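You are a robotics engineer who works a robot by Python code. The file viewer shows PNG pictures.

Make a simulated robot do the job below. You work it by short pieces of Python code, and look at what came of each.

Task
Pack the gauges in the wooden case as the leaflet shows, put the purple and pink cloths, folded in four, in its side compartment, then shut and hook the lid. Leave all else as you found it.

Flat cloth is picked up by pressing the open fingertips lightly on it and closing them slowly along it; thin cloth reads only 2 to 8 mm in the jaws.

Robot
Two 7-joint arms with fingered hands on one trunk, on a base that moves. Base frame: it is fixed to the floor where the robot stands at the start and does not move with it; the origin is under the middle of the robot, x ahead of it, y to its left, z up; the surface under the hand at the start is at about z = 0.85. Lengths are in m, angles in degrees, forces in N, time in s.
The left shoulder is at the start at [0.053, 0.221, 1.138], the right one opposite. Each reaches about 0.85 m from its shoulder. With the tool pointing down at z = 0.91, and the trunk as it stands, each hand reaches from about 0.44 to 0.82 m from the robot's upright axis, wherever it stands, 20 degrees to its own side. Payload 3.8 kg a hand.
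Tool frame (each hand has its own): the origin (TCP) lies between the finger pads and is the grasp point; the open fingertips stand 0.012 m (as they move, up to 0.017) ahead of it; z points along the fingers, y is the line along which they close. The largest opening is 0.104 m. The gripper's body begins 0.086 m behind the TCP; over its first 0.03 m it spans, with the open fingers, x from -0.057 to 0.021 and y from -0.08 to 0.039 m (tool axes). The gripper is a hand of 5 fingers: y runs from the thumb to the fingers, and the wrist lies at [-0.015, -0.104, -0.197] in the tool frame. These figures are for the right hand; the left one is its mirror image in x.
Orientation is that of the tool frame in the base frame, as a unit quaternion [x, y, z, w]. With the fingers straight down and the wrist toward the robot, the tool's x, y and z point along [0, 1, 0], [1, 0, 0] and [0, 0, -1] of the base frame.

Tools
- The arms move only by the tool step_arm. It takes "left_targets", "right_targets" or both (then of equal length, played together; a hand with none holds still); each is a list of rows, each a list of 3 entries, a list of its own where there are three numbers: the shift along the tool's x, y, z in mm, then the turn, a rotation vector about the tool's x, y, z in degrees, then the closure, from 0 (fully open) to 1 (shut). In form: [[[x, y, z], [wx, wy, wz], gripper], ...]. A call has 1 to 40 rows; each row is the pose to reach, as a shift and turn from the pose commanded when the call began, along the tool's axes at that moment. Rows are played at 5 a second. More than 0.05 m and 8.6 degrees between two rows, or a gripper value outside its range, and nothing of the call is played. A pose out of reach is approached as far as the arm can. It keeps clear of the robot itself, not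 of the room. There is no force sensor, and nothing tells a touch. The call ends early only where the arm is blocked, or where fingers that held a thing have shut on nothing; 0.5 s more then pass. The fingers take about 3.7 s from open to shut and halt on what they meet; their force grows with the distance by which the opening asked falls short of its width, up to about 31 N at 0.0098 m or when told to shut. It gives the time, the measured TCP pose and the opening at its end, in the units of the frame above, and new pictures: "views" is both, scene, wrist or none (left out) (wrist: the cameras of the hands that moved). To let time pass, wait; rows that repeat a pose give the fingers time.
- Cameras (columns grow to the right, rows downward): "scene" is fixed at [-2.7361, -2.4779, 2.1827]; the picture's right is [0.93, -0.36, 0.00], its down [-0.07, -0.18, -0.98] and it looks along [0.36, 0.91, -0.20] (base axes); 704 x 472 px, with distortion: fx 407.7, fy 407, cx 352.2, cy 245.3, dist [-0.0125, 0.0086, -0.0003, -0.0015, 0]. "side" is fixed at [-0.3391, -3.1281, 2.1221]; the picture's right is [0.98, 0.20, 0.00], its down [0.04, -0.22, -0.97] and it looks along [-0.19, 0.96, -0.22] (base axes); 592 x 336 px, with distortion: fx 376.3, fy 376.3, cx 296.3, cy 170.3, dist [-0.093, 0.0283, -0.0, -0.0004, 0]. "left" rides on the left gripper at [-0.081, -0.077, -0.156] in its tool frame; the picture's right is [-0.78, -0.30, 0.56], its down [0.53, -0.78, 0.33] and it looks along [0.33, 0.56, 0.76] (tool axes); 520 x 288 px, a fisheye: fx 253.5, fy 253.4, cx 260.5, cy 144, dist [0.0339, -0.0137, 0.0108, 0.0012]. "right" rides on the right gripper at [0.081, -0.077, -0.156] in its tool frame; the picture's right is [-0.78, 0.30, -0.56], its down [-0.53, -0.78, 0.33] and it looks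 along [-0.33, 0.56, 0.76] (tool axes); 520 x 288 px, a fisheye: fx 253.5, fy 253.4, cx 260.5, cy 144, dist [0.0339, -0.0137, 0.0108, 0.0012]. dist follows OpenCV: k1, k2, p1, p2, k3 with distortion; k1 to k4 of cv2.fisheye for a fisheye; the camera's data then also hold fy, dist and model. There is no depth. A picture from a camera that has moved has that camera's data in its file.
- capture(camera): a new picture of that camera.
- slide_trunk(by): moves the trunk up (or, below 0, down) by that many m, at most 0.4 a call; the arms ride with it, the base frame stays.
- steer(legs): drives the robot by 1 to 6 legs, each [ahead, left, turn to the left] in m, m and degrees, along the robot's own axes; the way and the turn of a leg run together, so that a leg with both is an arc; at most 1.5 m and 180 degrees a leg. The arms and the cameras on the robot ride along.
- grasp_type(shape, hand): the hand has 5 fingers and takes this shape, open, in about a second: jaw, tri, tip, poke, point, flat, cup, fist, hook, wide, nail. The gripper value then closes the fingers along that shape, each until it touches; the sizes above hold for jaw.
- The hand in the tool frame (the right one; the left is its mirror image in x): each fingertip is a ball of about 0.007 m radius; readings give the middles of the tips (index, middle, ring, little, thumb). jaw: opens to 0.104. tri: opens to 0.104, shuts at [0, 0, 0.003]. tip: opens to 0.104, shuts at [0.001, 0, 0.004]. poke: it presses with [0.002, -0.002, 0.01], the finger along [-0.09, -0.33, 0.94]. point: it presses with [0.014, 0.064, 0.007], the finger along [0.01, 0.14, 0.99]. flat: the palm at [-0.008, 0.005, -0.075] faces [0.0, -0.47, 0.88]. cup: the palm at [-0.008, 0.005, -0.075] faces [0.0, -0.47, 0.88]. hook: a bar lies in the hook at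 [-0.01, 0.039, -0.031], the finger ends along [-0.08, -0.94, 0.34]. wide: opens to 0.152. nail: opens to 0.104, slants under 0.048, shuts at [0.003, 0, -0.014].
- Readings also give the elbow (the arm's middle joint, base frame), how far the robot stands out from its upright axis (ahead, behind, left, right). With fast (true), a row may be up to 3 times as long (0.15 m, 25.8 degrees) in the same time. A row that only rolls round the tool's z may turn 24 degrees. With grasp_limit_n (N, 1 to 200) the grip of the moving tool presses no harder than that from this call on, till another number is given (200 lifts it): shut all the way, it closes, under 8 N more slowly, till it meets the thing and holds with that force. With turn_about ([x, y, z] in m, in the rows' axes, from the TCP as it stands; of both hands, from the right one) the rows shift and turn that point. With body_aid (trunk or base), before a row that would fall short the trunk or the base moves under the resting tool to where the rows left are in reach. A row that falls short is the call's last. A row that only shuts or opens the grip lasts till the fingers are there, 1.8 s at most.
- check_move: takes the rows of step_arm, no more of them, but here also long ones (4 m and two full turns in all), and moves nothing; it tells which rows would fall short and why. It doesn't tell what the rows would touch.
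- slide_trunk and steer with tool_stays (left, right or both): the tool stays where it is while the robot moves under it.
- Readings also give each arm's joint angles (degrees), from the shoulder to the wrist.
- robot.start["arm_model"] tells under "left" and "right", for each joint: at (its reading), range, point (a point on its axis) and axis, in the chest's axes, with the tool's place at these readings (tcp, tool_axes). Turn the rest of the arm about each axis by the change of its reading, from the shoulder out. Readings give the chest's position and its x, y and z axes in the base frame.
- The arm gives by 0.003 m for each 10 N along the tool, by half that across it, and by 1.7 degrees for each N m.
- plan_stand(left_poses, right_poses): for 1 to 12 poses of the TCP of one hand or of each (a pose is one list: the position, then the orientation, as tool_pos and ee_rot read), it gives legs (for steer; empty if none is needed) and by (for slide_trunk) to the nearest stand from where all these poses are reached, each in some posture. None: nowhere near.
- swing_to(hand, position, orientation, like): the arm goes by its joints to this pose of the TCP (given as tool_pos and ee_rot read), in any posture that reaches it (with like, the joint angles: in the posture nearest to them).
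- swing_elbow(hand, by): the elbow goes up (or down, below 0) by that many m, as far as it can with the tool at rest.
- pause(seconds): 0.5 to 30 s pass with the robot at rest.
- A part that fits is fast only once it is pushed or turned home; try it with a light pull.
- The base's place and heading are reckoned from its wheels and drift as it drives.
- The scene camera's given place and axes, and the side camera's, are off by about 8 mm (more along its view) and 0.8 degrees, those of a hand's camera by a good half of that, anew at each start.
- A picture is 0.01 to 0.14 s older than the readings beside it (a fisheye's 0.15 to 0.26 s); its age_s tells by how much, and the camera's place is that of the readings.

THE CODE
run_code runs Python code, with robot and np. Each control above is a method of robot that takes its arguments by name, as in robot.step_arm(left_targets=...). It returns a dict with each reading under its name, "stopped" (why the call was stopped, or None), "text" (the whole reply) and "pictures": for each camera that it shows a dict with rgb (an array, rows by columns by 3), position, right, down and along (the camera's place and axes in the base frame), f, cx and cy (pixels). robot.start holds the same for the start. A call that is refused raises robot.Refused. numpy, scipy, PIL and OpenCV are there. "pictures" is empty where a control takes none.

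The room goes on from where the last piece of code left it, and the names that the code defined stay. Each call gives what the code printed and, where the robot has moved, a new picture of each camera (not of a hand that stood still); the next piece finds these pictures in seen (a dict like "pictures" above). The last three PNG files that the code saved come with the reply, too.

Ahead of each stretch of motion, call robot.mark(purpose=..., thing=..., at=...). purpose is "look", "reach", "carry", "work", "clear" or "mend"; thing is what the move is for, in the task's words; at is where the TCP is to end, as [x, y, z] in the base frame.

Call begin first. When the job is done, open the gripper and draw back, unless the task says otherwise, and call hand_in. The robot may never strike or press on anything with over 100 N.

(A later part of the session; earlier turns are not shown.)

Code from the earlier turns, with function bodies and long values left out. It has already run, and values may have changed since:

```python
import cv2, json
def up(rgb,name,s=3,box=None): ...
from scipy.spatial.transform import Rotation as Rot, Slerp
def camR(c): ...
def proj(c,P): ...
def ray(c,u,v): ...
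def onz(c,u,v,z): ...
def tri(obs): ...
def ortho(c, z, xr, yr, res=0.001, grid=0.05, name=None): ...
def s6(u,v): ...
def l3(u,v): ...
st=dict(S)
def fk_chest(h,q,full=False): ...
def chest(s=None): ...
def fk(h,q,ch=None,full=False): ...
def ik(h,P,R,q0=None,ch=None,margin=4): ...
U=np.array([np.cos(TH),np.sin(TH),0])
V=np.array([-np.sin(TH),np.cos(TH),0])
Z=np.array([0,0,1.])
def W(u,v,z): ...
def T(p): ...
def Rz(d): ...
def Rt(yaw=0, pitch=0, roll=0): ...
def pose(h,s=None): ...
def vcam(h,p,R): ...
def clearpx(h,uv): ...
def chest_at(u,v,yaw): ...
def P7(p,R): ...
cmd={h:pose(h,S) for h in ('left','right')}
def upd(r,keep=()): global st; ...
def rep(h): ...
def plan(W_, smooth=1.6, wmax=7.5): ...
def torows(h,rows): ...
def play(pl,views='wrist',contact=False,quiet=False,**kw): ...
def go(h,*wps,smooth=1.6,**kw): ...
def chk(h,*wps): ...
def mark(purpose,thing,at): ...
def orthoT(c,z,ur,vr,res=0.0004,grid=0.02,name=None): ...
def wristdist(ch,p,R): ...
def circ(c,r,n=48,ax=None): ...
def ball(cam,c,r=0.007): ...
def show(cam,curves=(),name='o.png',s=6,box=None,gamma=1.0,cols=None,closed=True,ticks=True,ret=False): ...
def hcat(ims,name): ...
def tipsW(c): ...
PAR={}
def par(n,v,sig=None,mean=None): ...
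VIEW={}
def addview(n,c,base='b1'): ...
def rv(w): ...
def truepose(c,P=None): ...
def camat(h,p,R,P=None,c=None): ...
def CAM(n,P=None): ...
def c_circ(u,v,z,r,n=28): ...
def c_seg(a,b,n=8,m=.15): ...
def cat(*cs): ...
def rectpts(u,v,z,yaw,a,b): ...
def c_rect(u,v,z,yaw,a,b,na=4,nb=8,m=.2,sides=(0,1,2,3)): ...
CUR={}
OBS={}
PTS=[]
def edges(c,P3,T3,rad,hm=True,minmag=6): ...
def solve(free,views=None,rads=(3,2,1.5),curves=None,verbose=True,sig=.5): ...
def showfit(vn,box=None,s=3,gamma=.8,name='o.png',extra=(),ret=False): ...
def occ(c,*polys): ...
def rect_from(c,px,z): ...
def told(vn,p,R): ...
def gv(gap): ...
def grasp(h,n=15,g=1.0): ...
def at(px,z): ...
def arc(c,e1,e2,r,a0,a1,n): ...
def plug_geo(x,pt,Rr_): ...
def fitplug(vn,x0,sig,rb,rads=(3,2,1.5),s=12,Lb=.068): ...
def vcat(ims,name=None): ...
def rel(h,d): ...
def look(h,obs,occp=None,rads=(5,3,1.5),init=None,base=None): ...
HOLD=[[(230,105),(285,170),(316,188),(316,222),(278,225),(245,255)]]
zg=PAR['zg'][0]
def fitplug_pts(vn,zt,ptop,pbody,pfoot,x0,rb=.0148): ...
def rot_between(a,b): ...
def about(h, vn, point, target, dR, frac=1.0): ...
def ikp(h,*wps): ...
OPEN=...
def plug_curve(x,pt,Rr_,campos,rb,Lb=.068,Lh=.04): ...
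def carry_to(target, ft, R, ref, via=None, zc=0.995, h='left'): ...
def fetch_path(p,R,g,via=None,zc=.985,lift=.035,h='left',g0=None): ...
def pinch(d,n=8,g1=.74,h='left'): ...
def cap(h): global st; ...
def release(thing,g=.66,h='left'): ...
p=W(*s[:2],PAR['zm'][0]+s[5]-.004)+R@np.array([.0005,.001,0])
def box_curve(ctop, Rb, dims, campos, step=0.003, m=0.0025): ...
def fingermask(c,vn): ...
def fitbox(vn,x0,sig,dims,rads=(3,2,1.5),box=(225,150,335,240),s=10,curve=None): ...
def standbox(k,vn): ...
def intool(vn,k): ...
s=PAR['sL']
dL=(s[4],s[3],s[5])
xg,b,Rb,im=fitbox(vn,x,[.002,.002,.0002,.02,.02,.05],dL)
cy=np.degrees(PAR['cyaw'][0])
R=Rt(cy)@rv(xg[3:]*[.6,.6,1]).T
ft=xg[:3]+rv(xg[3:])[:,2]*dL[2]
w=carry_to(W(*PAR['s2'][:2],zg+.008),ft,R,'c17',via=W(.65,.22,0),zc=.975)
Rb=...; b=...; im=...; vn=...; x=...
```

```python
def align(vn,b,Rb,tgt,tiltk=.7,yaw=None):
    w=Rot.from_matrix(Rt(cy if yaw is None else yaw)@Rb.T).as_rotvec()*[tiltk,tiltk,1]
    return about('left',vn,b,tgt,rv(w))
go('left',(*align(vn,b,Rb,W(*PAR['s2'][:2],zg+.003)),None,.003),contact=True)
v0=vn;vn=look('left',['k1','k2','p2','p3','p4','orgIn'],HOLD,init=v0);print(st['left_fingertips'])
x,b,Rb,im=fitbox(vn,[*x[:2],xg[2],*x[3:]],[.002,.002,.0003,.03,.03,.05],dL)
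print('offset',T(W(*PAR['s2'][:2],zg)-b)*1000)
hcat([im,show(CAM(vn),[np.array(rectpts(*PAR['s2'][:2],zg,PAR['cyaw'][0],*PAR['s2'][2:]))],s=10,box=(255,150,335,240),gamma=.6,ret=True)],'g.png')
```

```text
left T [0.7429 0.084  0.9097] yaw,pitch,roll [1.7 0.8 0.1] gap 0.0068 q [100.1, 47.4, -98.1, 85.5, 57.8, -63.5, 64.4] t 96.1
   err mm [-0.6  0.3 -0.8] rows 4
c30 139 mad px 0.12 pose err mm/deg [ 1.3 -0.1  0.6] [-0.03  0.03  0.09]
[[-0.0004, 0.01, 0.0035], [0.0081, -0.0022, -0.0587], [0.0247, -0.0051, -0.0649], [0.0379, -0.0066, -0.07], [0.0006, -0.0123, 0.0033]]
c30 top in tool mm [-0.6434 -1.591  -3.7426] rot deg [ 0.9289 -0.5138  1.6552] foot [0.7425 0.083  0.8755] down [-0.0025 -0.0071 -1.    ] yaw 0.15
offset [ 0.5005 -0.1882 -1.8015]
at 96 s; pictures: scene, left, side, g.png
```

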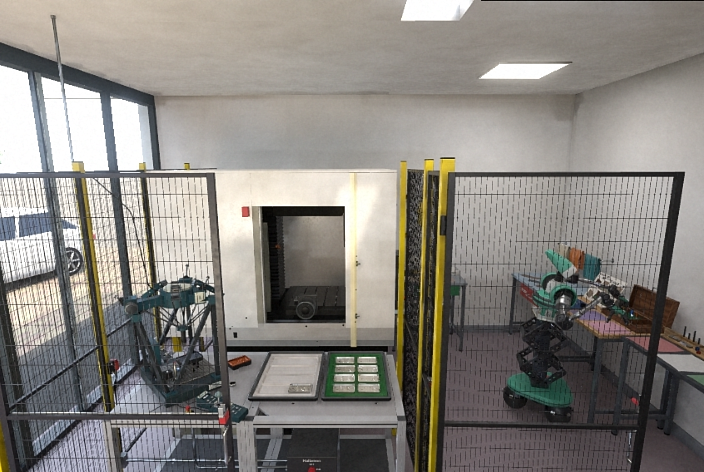

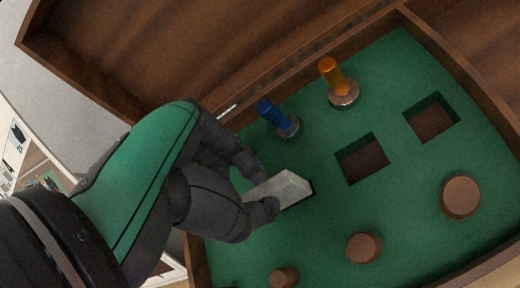

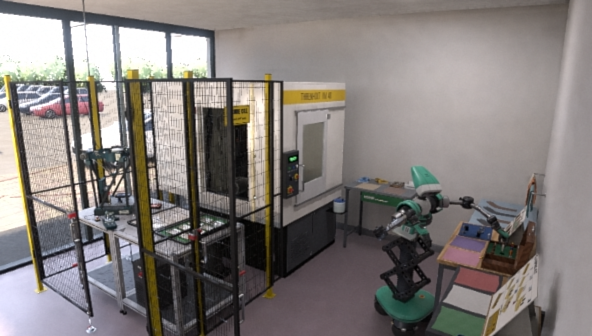

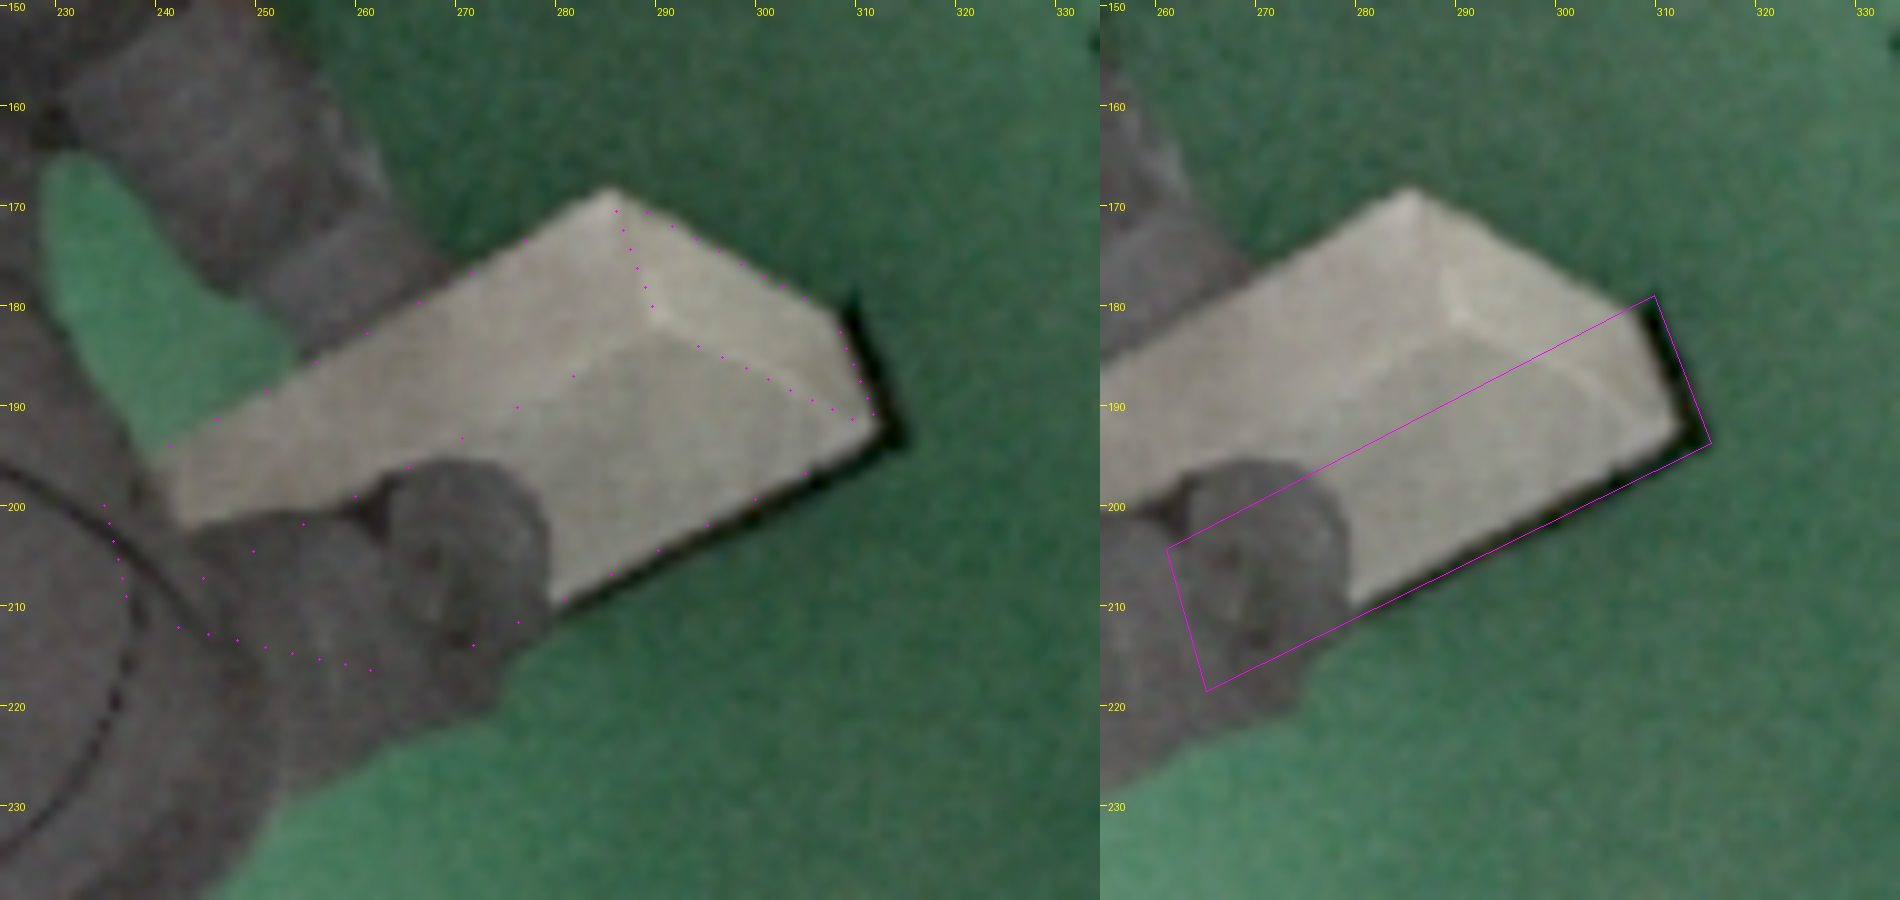

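```python
p,R=align(vn,b,Rb,W(*PAR['s2'][:2],zg+.001),.3)
go('left',(p,R,None,.002),(p-Z*.0195,R,None,.004),contact=True)
v0=vn;vn=look('left',['k1','k2','p2','p3','p4','orgIn'],HOLD,init=v0);print(st['left_fingertips'])
pt,Rr_=truepose(VIEW[vn]);Rb=Rr_@rv(x[3:]);ct=pt+Rr_@x[:3];print(T(ct))
show(CAM(vn),[np.array(rectpts(*PAR['s2'][:2],zg,PAR['cyaw'][0],*PAR['s2'][2:]))]+list(box_curve(ct,Rb,dL,CAM(vn)['position'])[0]),s=10,box=(225,150,335,240),gamma=.6,name='g.png')
```

```text
left T [0.7438 0.0839 0.8897] yaw,pitch,roll [0.9 0.8 0.1] gap 0.0068 q [98.0, 47.1, -98.4, 84.7, 56.4, -61.2, 64.5] t 97.8
   err mm [-0.2  0.5 -0.5] rows 7
c31 141 mad px 0.13 pose err mm/deg [ 0.4 -0.6  0.7] [-0.03  0.05  0.07]
[[-0.0004, 0.01, 0.0035], [0.0081, -0.0022, -0.0587], [0.0247, -0.0051, -0.0649], [0.0379, -0.0066, -0.07], [-0.0008, -0.0112, 0.0029]]
[0.7426 0.0826 0.8941]
at 98 s; pictures: scene, left, side, g.png
```

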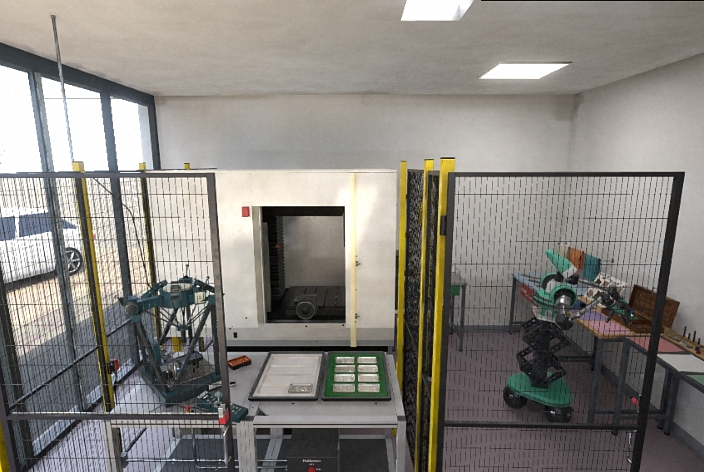

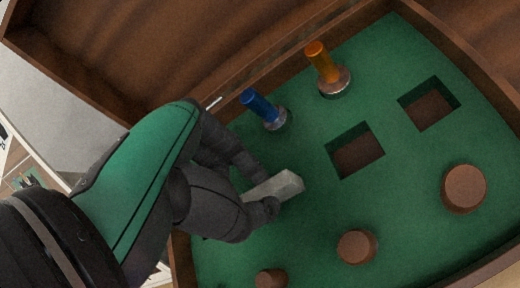

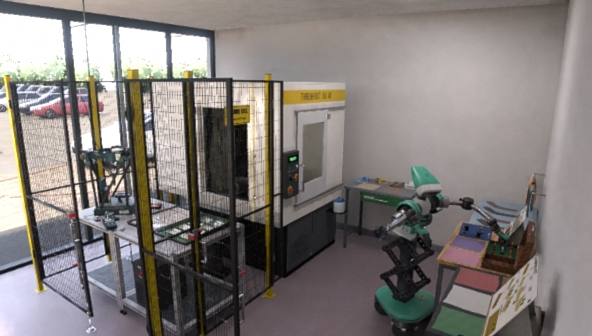

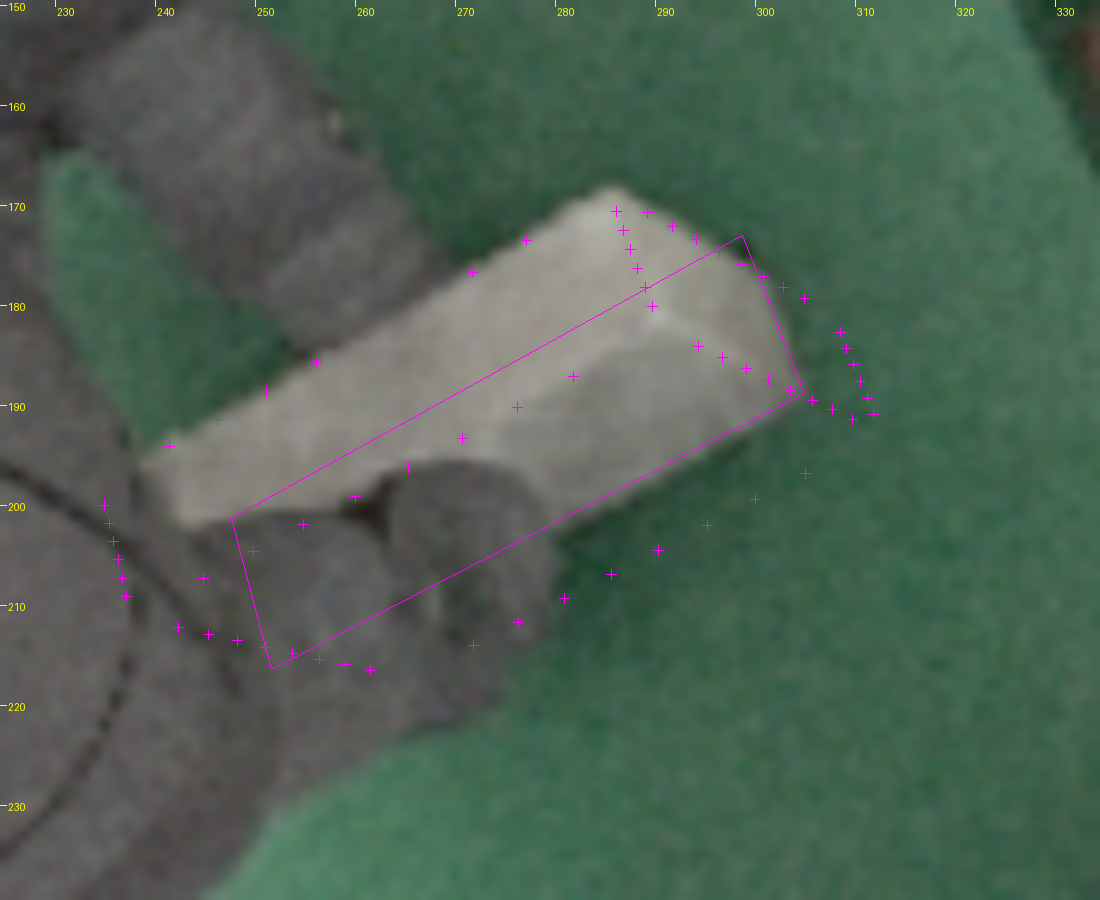

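```python
release('long slip gauge',.7)
s=PAR['sS'];R=Rt(np.degrees(s[2]));p=W(*s[:2],PAR['zm'][0]+.0385-.004)+R@np.array([.0005,.001,0])
p0=cmd['left'][0]
w=[(p0+Z*.035,None,None,.02),(W(.71,.12,.95),None,.66),(W(.625,.32,.95),R,.66),(p+Z*.03,R,.66,.03),(p,R,.66,.015)]
if ikp('left',*w)<1:
    mark('reach','short slip gauge',p)
    go('left',*w,contact=True)
    vn=look('left',['mat','r1','r4','p1','p2'],OPEN,rads=(4,2,1.5));print(st['left_fingertips'])
    VIEW[vn]['occ']=fingermask(VIEW[vn],vn)
    for v_ in (vn,'c4'): standbox('sS',v_)
    solve(['sS','v'+vn],[vn,'c4','c2','c3','L'],rads=(3,2,1.5),verbose=False);print(PAR['sS'],PAR['v'+vn]);print(intool(vn,'sS'))
    showfit(vn,(180,0,520,288),4)
```

```text
rows 14 worst 0.0 q [ 101.   98. -102.  112.   62.  -51.   42.]
left T [0.614  0.3496 0.8866] yaw,pitch,roll [ 2.8 -0.   0.2] gap 0.0347 q [98.6, 98.9, -99.2, 113.0, 62.4, -51.5, 41.8] t 102.7
   err mm [-1.2  0.4  0.8] rows 14
c32 16 mad px 0.09 pose err mm/deg [ 2.5  0.  -1.1] [ 0.03 -0.    0.08]
[[-0.0001, 0.0248, 0.0041], [0.0084, -0.0036, -0.0466], [0.0248, -0.0065, -0.0556], [0.0364, -0.0085, -0.0621], [0.0006, -0.0261, 0.0029]]
[0.6147 0.3482 0.0297 0.0113 0.0291 0.0374] [ 0.0025 -0.001  -0.0013  0.0004  0.0005  0.0008]
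[-0.0012 -0.0021 -0.0034 -0.0011 -0.003   0.0194]
at 103 s; pictures: scene, left, side, o.png
```

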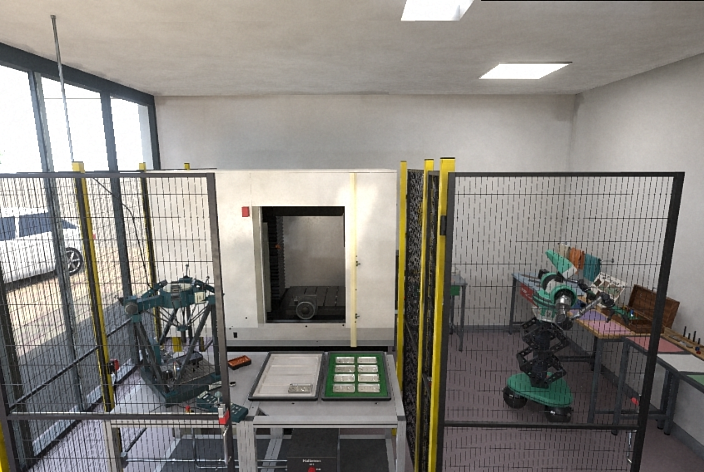

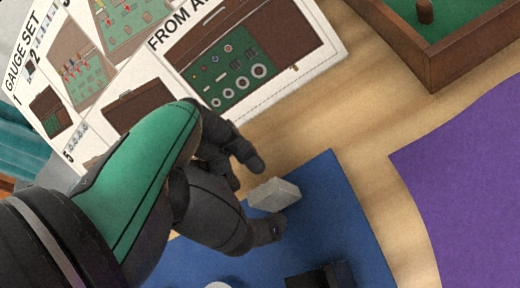

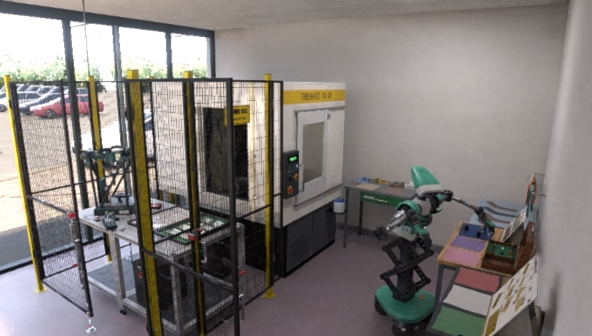

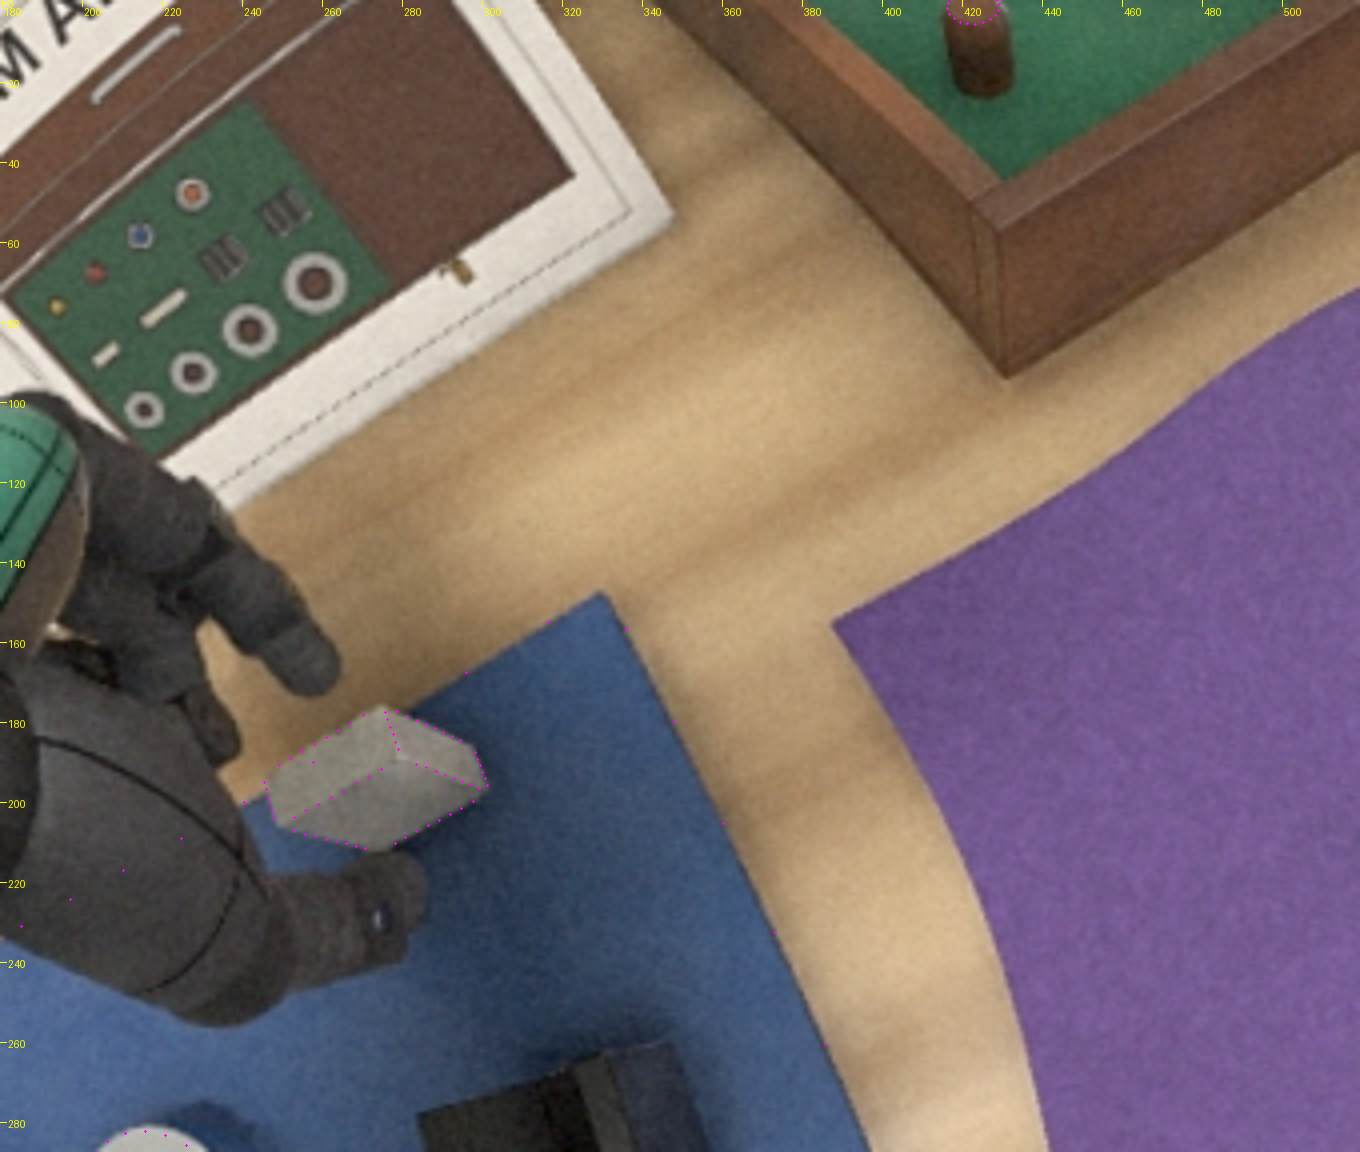

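```python
par('sS',[*PAR['sS'][:3],.0115,.0295,.0385],[.01,.01,.2,.0001,.0001,.0001])
PTS.append((vn,lambda P:W(*P['lfBR']),np.array([347.5,53.5]),1.))
solve(['sS','v'+vn],[vn,'c4','c2','c3','L'],rads=(2,1.5),verbose=False);print(PAR['sS'],PAR['v'+vn]);x=intool(vn,'sS');print(x)
pinch([x[0]+.0005,x[1]+.0007,x[2]+.0035],n=10)
v0=vn;vn=look('left',['mat','r4','p1'],OPEN,init=v0,rads=(3,1.5));x=intool(vn,'sS');print(x)
s=PAR['sS'];dS=(s[4],s[3],s[5])
xg,b,Rb,im=fitbox(vn,x,[.002,.002,.0002,.02,.02,.05],dS);im.save('g.png')
```

```text
[0.6142 0.3487 0.0313 0.0114 0.0295 0.0385] [ 0.0009 -0.0012  0.0016  0.0014  0.0008 -0.0024]
[-0.     -0.0011 -0.0016 -0.0017 -0.0039  0.0146]
left T [0.614  0.3504 0.8849] yaw,pitch,roll [ 2.8 -0.   0.2] gap 0.0086 q [98.5, 98.9, -99.3, 112.9, 62.2, -51.2, 41.8] t 105.0
   err mm [-0.8  0.8  1. ] rows 2
[[-0.0012, 0.0094, 0.0036], [0.0095, -0.0027, -0.053], [0.0246, -0.0071, -0.061], [0.0361, -0.007, -0.0672], [0.0, -0.0124, 0.003]]
c33 11 mad px 0.1 pose err mm/deg [ 0.7 -0.5  0.7] [-0.03  0.   -0.01]
[-0.0012 -0.0006 -0.0041 -0.0004 -0.0023  0.0169]
c33 top in tool mm [-0.3399 -1.7165 -4.132 ] rot deg [ 0.3989 -0.3775  3.6746] foot [0.6127 0.3493 0.8513] down [-0.0073 -0.0044 -1.    ] yaw -0.91
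at 105 s; pictures: scene, left, side, g.png
```

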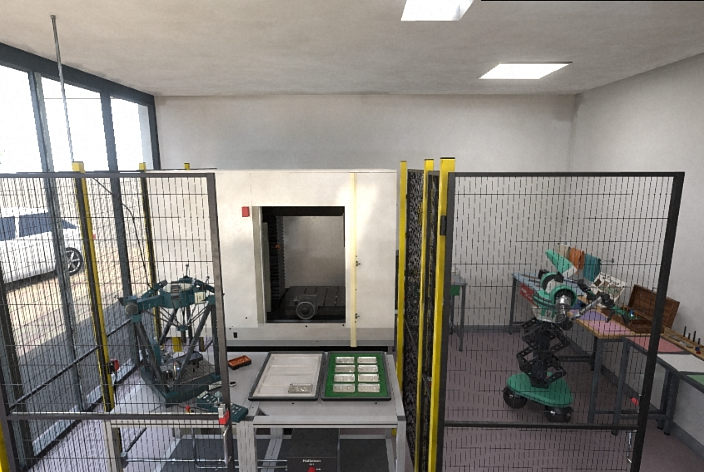

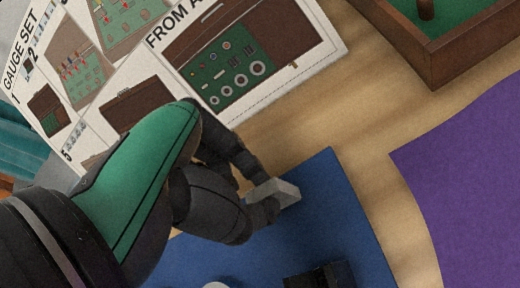

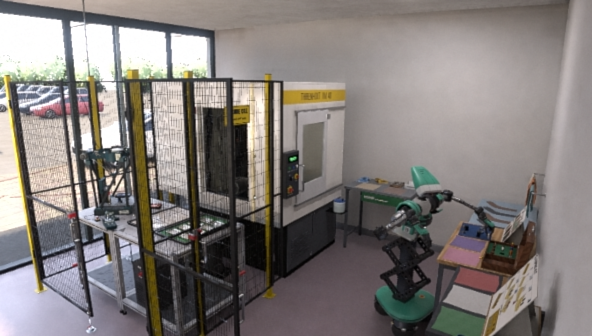

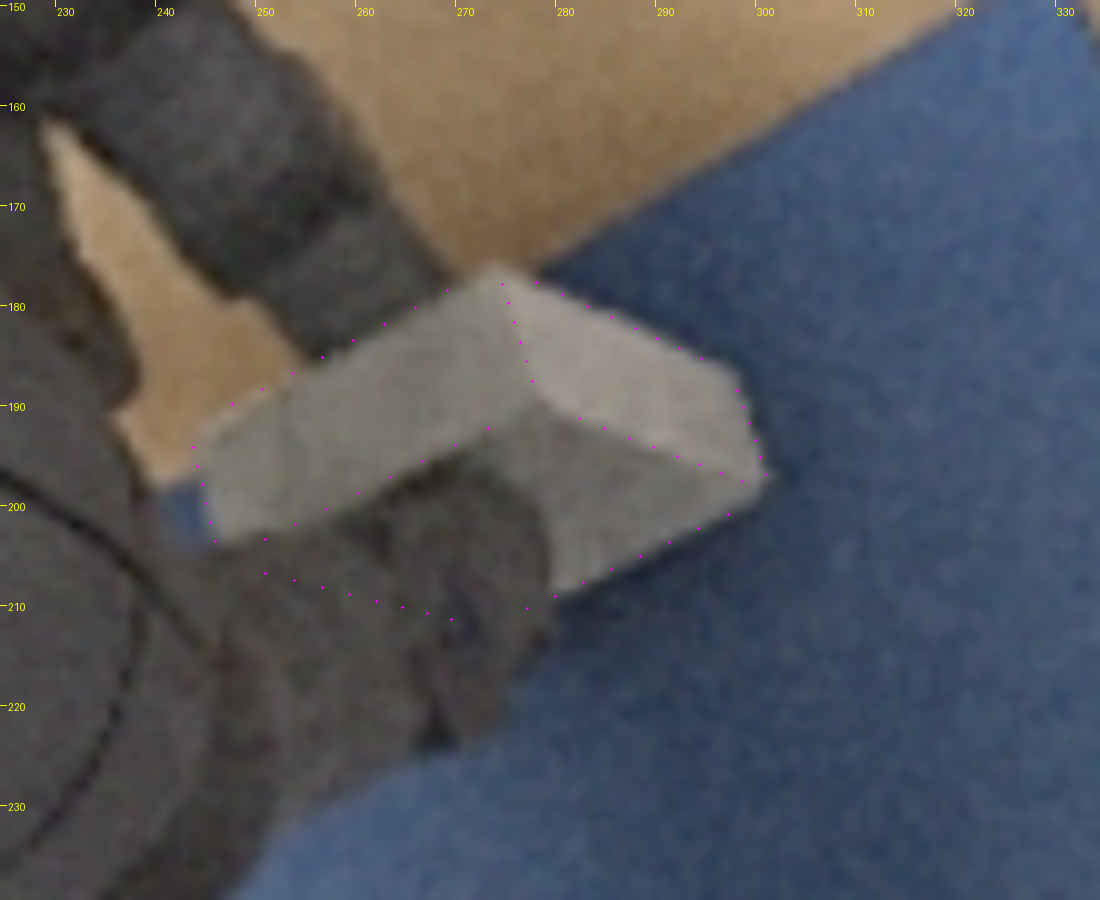

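```python
R=Rt(cy)@rv(xg[3:]*[.6,.6,.6]).T;ft=xg[:3]+rv(xg[3:])[:,2]*dS[2]
w=carry_to(W(*PAR['s1'][:2],zg+.006),ft,R,'c30',via=W(.68,.23,0),zc=.965)
if ikp('left',*w)<1:
    mark('carry','short slip gauge',w[-1][0]-Z*.025)
    go('left',*w,contact=True)
    vn=look('left',['k1','k2','p1','p2','p3','p4','orgIn'],HOLD,init='c30');print(st['left_fingertips'])
    x,b,Rb,im=fitbox(vn,xg,[.002,.002,.0005,.03,.03,.05],dS)
    print('offset',T(W(*PAR['s1'][:2],zg)-b)*1000)
    hcat([im,show(CAM(vn),[np.array(rectpts(*PAR['s1'][:2],zg,PAR['cyaw'][0],*PAR['s1'][2:]))],s=10,box=(255,150,335,240),gamma=.6,ret=True)],'g.png')
```

```text
rows 15 worst 0.0 q [ 98.  57. -94.  88.  60. -62.  55.]
left T [0.7444 0.1552 0.9129] yaw,pitch,roll [1.8 0.2 0.1] gap 0.0083 q [100.8, 57.0, -98.0, 87.8, 60.8, -60.6, 56.8] t 108.3
   err mm [-0.3 -0.2 -0.6] rows 15
c34 142 mad px 0.15 pose err mm/deg [0.5 0.5 2.2] [-0.03  0.14  0.03]
[[-0.0012, 0.0094, 0.0036], [0.0088, -0.0027, -0.0577], [0.0247, -0.0041, -0.0655], [0.0366, -0.0046, -0.07], [0.0, -0.0124, 0.003]]
c34 top in tool mm [-0.2509 -1.8389 -4.1419] rot deg [-0.2987 -0.9544  2.4416] foot [0.7434 0.1547 0.8808] down [ 0.0072 -0.0157 -0.9999] yaw -0.63
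offset [ 0.7507  0.079  -7.095 ]
at 108 s; pictures: scene, left, side, g.png
```

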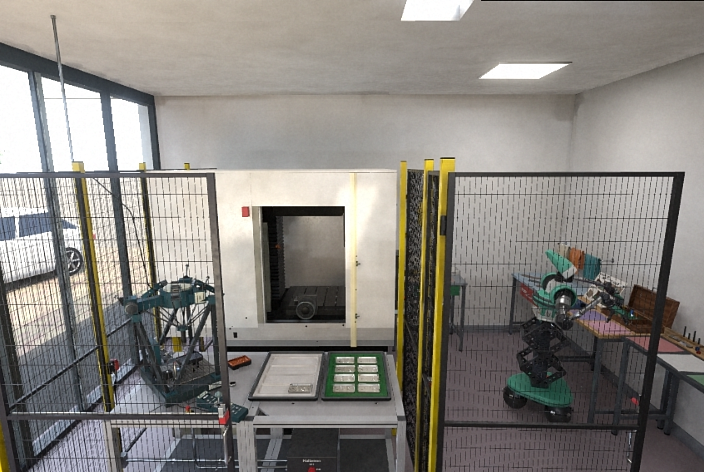

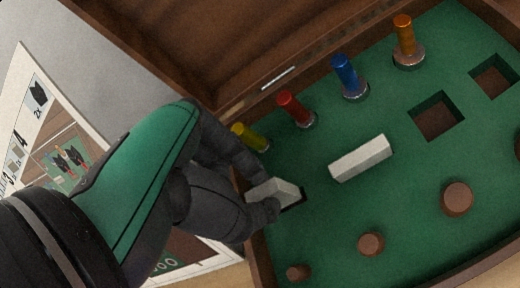

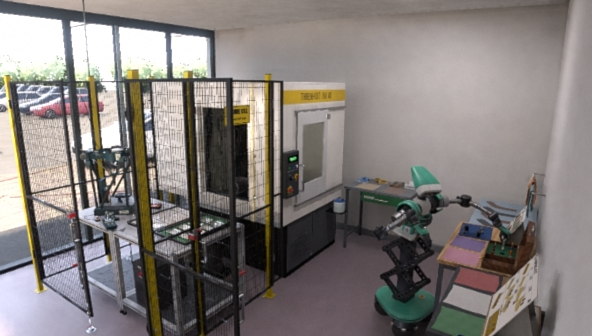

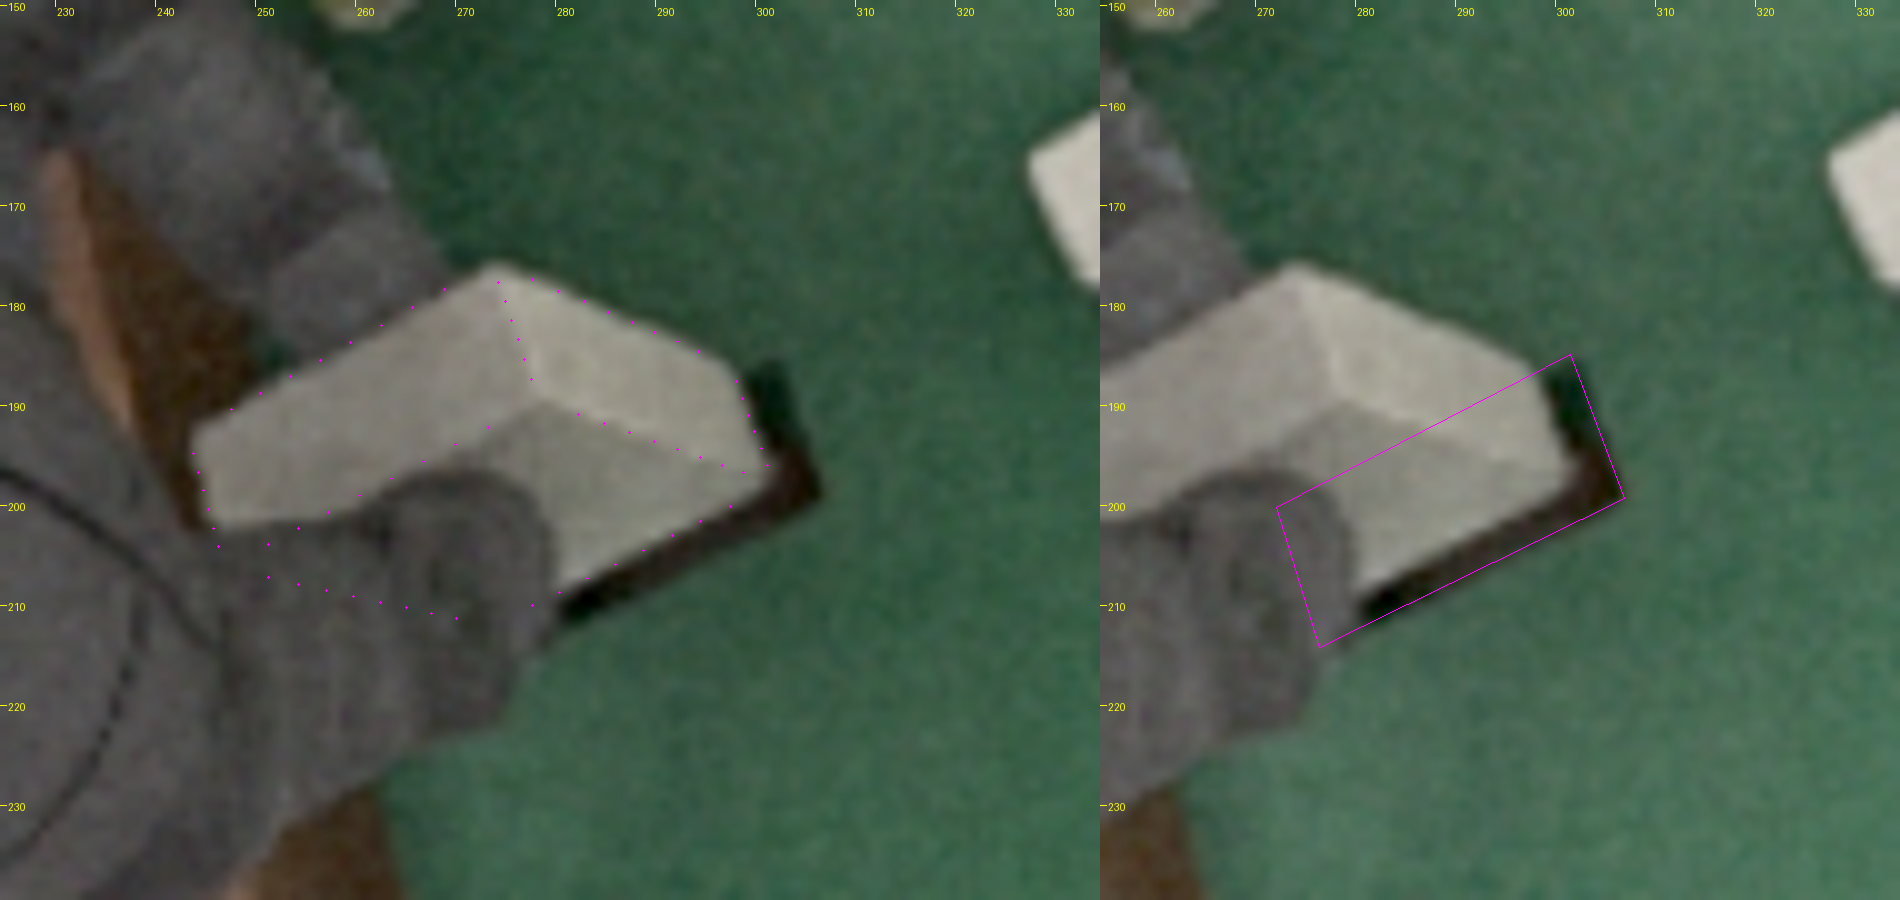

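```python
p,R=align(vn,b,Rb,W(*PAR['s1'][:2],zg+.003),.3)
go('left',(p,R,None,.003),(p-Z*.0205,R,None,.004),contact=True)
v0=vn;vn=look('left',['k1','k2','p1','p2','p3','p4','orgIn'],HOLD,init=v0);print(st['left_fingertips'])
pt,Rr_=truepose(VIEW[vn]);Rb=Rr_@rv(x[3:]);ct=pt+Rr_@x[:3];print(T(ct))
show(CAM(vn),[np.array(rectpts(*PAR['s1'][:2],zg,PAR['cyaw'][0],*PAR['s1'][2:]))]+list(box_curve(ct,Rb,dS,CAM(vn)['position'])[0]),s=8,box=(225,150,335,240),gamma=.6,name='g.png')
hcat([show(CAM(v_),[],s=8,box=bx,gamma=.5,ret=True) for v_,bx in (('c15',(310,155,395,240)),('c15',(350,0,425,75)),('c19',(415,30,490,115)))],'a.png')
```

```text
left T [0.7451 0.1557 0.889 ] yaw,pitch,roll [1.3 0.2 0.7] gap 0.0086 q [98.3, 56.4, -98.5, 86.9, 58.9, -58.4, 57.5] t 110.3
   err mm [-0.4  0.4  0.1] rows 9
c35 120 mad px 0.11 pose err mm/deg [ 0.7 -0.   1.8] [-0.06  0.09 -0.04]
[[-0.0012, 0.0094, 0.0036], [0.0088, -0.0027, -0.0577], [0.0247, -0.0041, -0.0655], [0.0366, -0.0046, -0.07], [-0.0008, -0.0115, 0.0033]]
[0.7439 0.1553 0.8949]
at 110 s; pictures: scene, left, side, g.png, a.png
```

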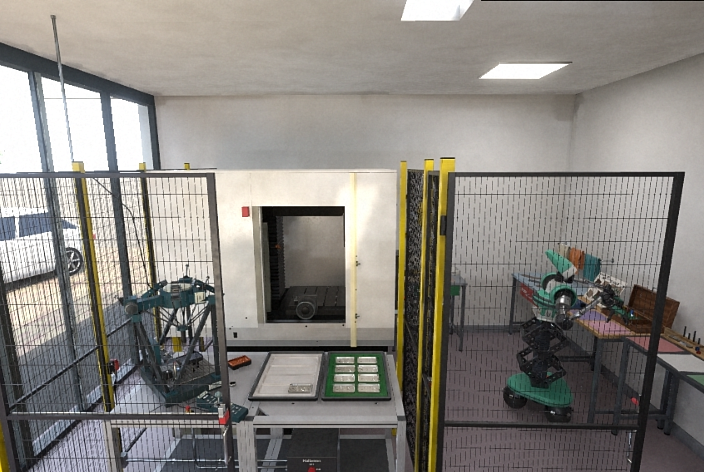

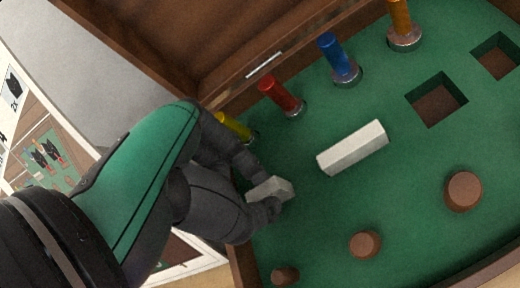

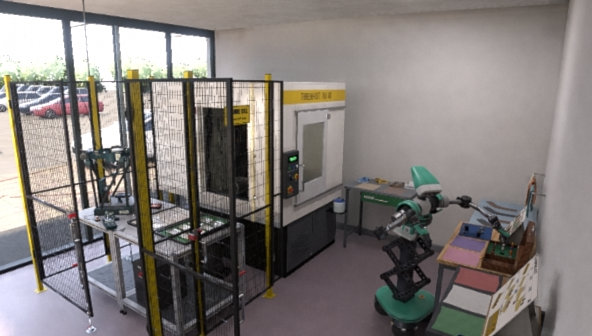

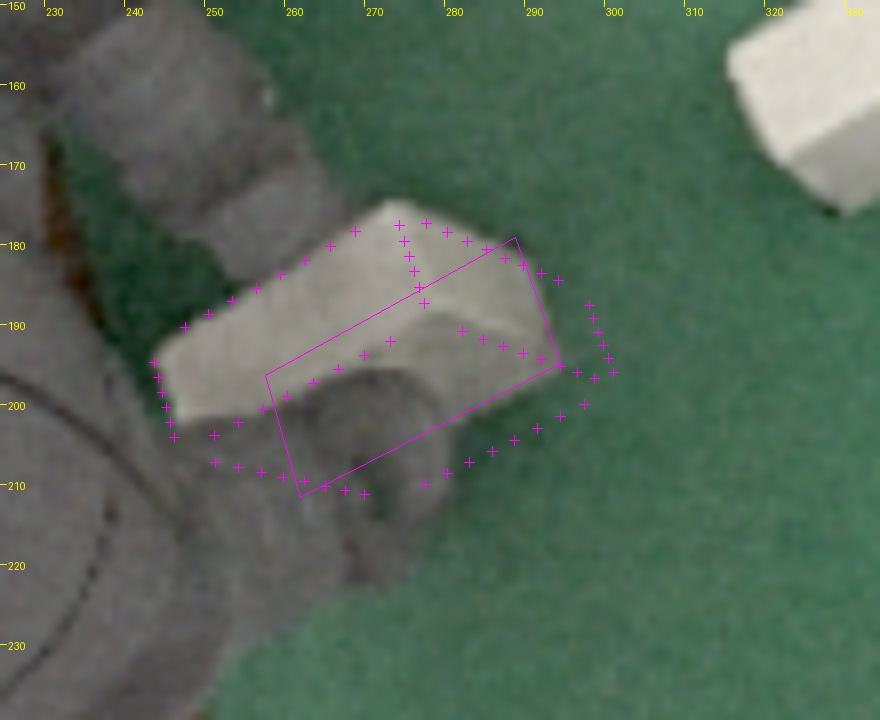

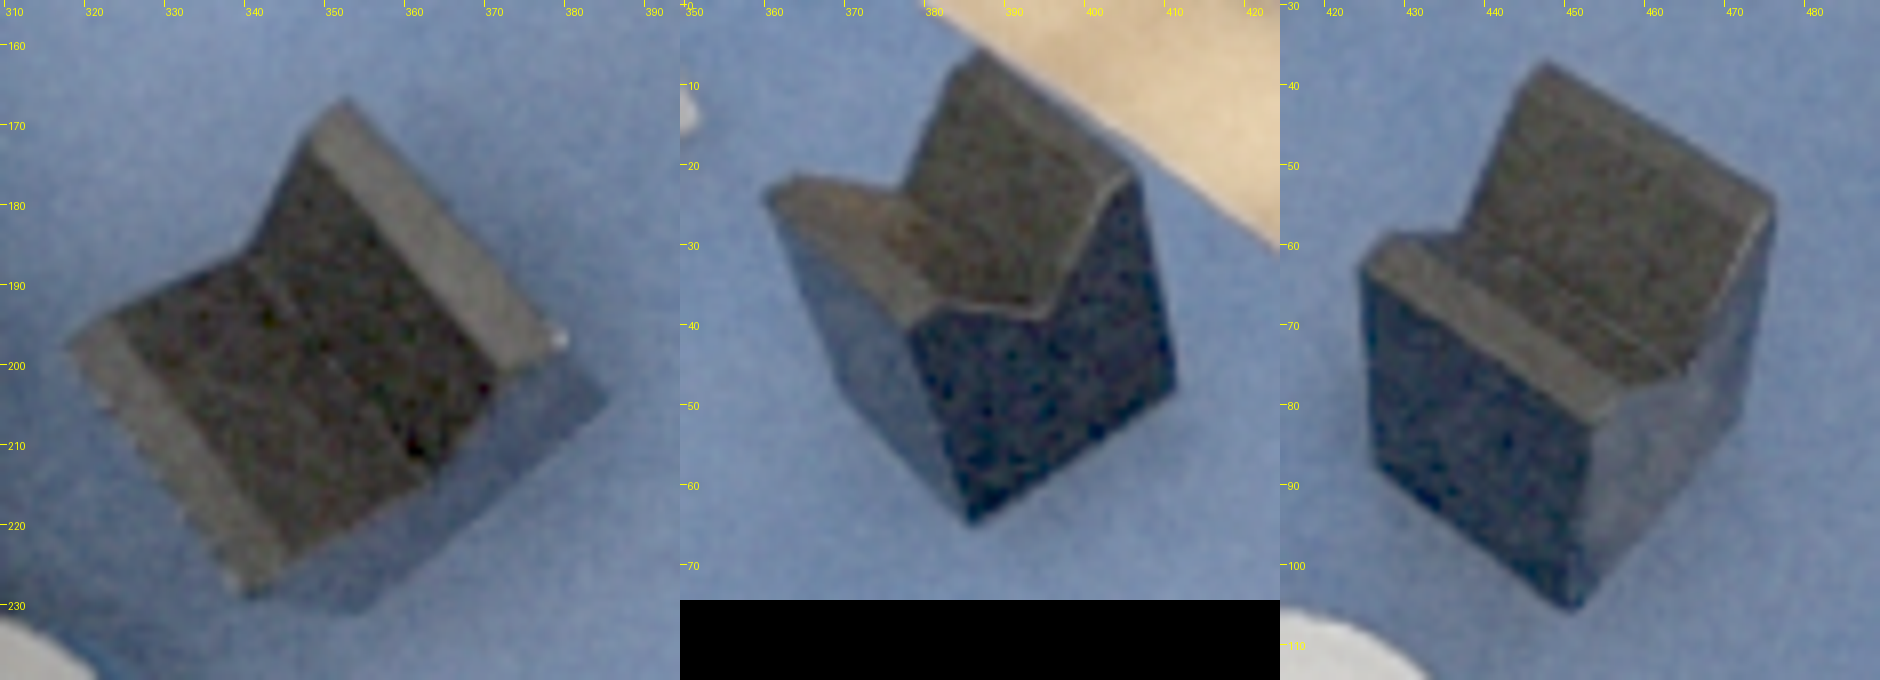

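```python
def v_curve(ctop,Rb,dims,campos):
    b,a,h,fl,vd=dims;cl=Rb.T@(campos-ctop);Pt=lambda x,y,z:ctop+Rb@np.array([x,y,z]);cs=[]
    prof=[(-b/2,0),(-b/2+fl,0),(0,vd),(b/2-fl,0),(b/2,0)]
    sx=1 if cl[0]>0 else -1;sy=1 if cl[1]>0 else -1
    vx=abs(cl[0])>b/2+.004;vy=abs(cl[1])>a/2+.004
    for x in (-b/2,b/2): cs.append(c_seg(Pt(x,-a/2,0),Pt(x,a/2,0),8))
    for y in (-a/2,a/2):
        for i in range(4): cs.append(c_seg(Pt(prof[i][0],y,prof[i][1]),Pt(prof[i+1][0],y,prof[i+1][1]),4 if i in(1,2) else 1,.25 if i in (1,2) else .5))
    if vx: cs+= [c_seg(Pt(sx*b/2,-a/2,h),Pt(sx*b/2,a/2,h),8)]+[c_seg(Pt(sx*b/2,y,0),Pt(sx*b/2,y,h),6) for y in (-a/2,a/2)]
    if vy: cs+= [c_seg(Pt(-b/2,sy*a/2,h),Pt(b/2,sy*a/2,h),8)]+[c_seg(Pt(x,sy*a/2,0),Pt(x,sy*a/2,h),6) for x in (-b/2,b/2) if not(vx and x*sx>0)]
    return cat(*cs)
c=CAM('c15')
par('vd',[.035,.030,.039,.0045,.012],[.003,.003,.005,.002,.004])
def ini(px):
    k=np.array([T(onz(c,*q,PAR['zm'][0]+.039))[:2] for q in px]);e2=(k[0]-k[1]+k[3]-k[2])/2;return [*k.mean(0),np.arctan2(-e2[0],e2[1])]
par('vA',ini([(317.5,197.5),(352.5,166.5),(380.5,197),(340.5,229.5)]),[.01,.01,.2])
par('vB',ini([(359.5,24),(387,5),(406.5,20.5),(378,40.5)]),[.01,.01,.2]);print(PAR['vA'],PAR['vB'])
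def standv(k,vn):
    cp=CAM(vn)['position'].copy();n=k+vn;P_=dict(PAR)
    CUR[n]=lambda P:v_curve(W(*P[k][:2],P['zm'][0]+P['vd'][2]),Rt(np.degrees(P[k][2])),P['vd'],cp)
    if n not in OBS[vn]: OBS[vn].append(n)
    return n
cs=[standv('vA',v_) for v_ in ('c3','c15','c16','c19','c27')]+[standv('vB',v_) for v_ in ('c2','c3','c15','c16')]
solve(['vd','vA','vB'],['c2','c3','c15','c16','c19','c27'],curves=cs,rads=(3,2,1.5),verbose=False);print(PAR['vd'],PAR['vA'],PAR['vB'],np.degrees([PAR['vA'][2],PAR['vB'][2]]))
hcat([showfit(v_,bx,8,.5,ret=True) for v_,bx in (('c15',(310,155,395,240)),('c15',(350,0,425,75)),('c19',(415,30,490,115)))],'a.png')
```

```text
[0.4175 0.4421 0.1945] [0.5348 0.3327 0.0161]
[0.0347 0.0295 0.04   0.0051 0.0123] [0.4175 0.442  0.2045] [ 0.5337  0.3331 -0.0119] [11.7185 -0.6801]
at 110 s; pictures: a.png
```

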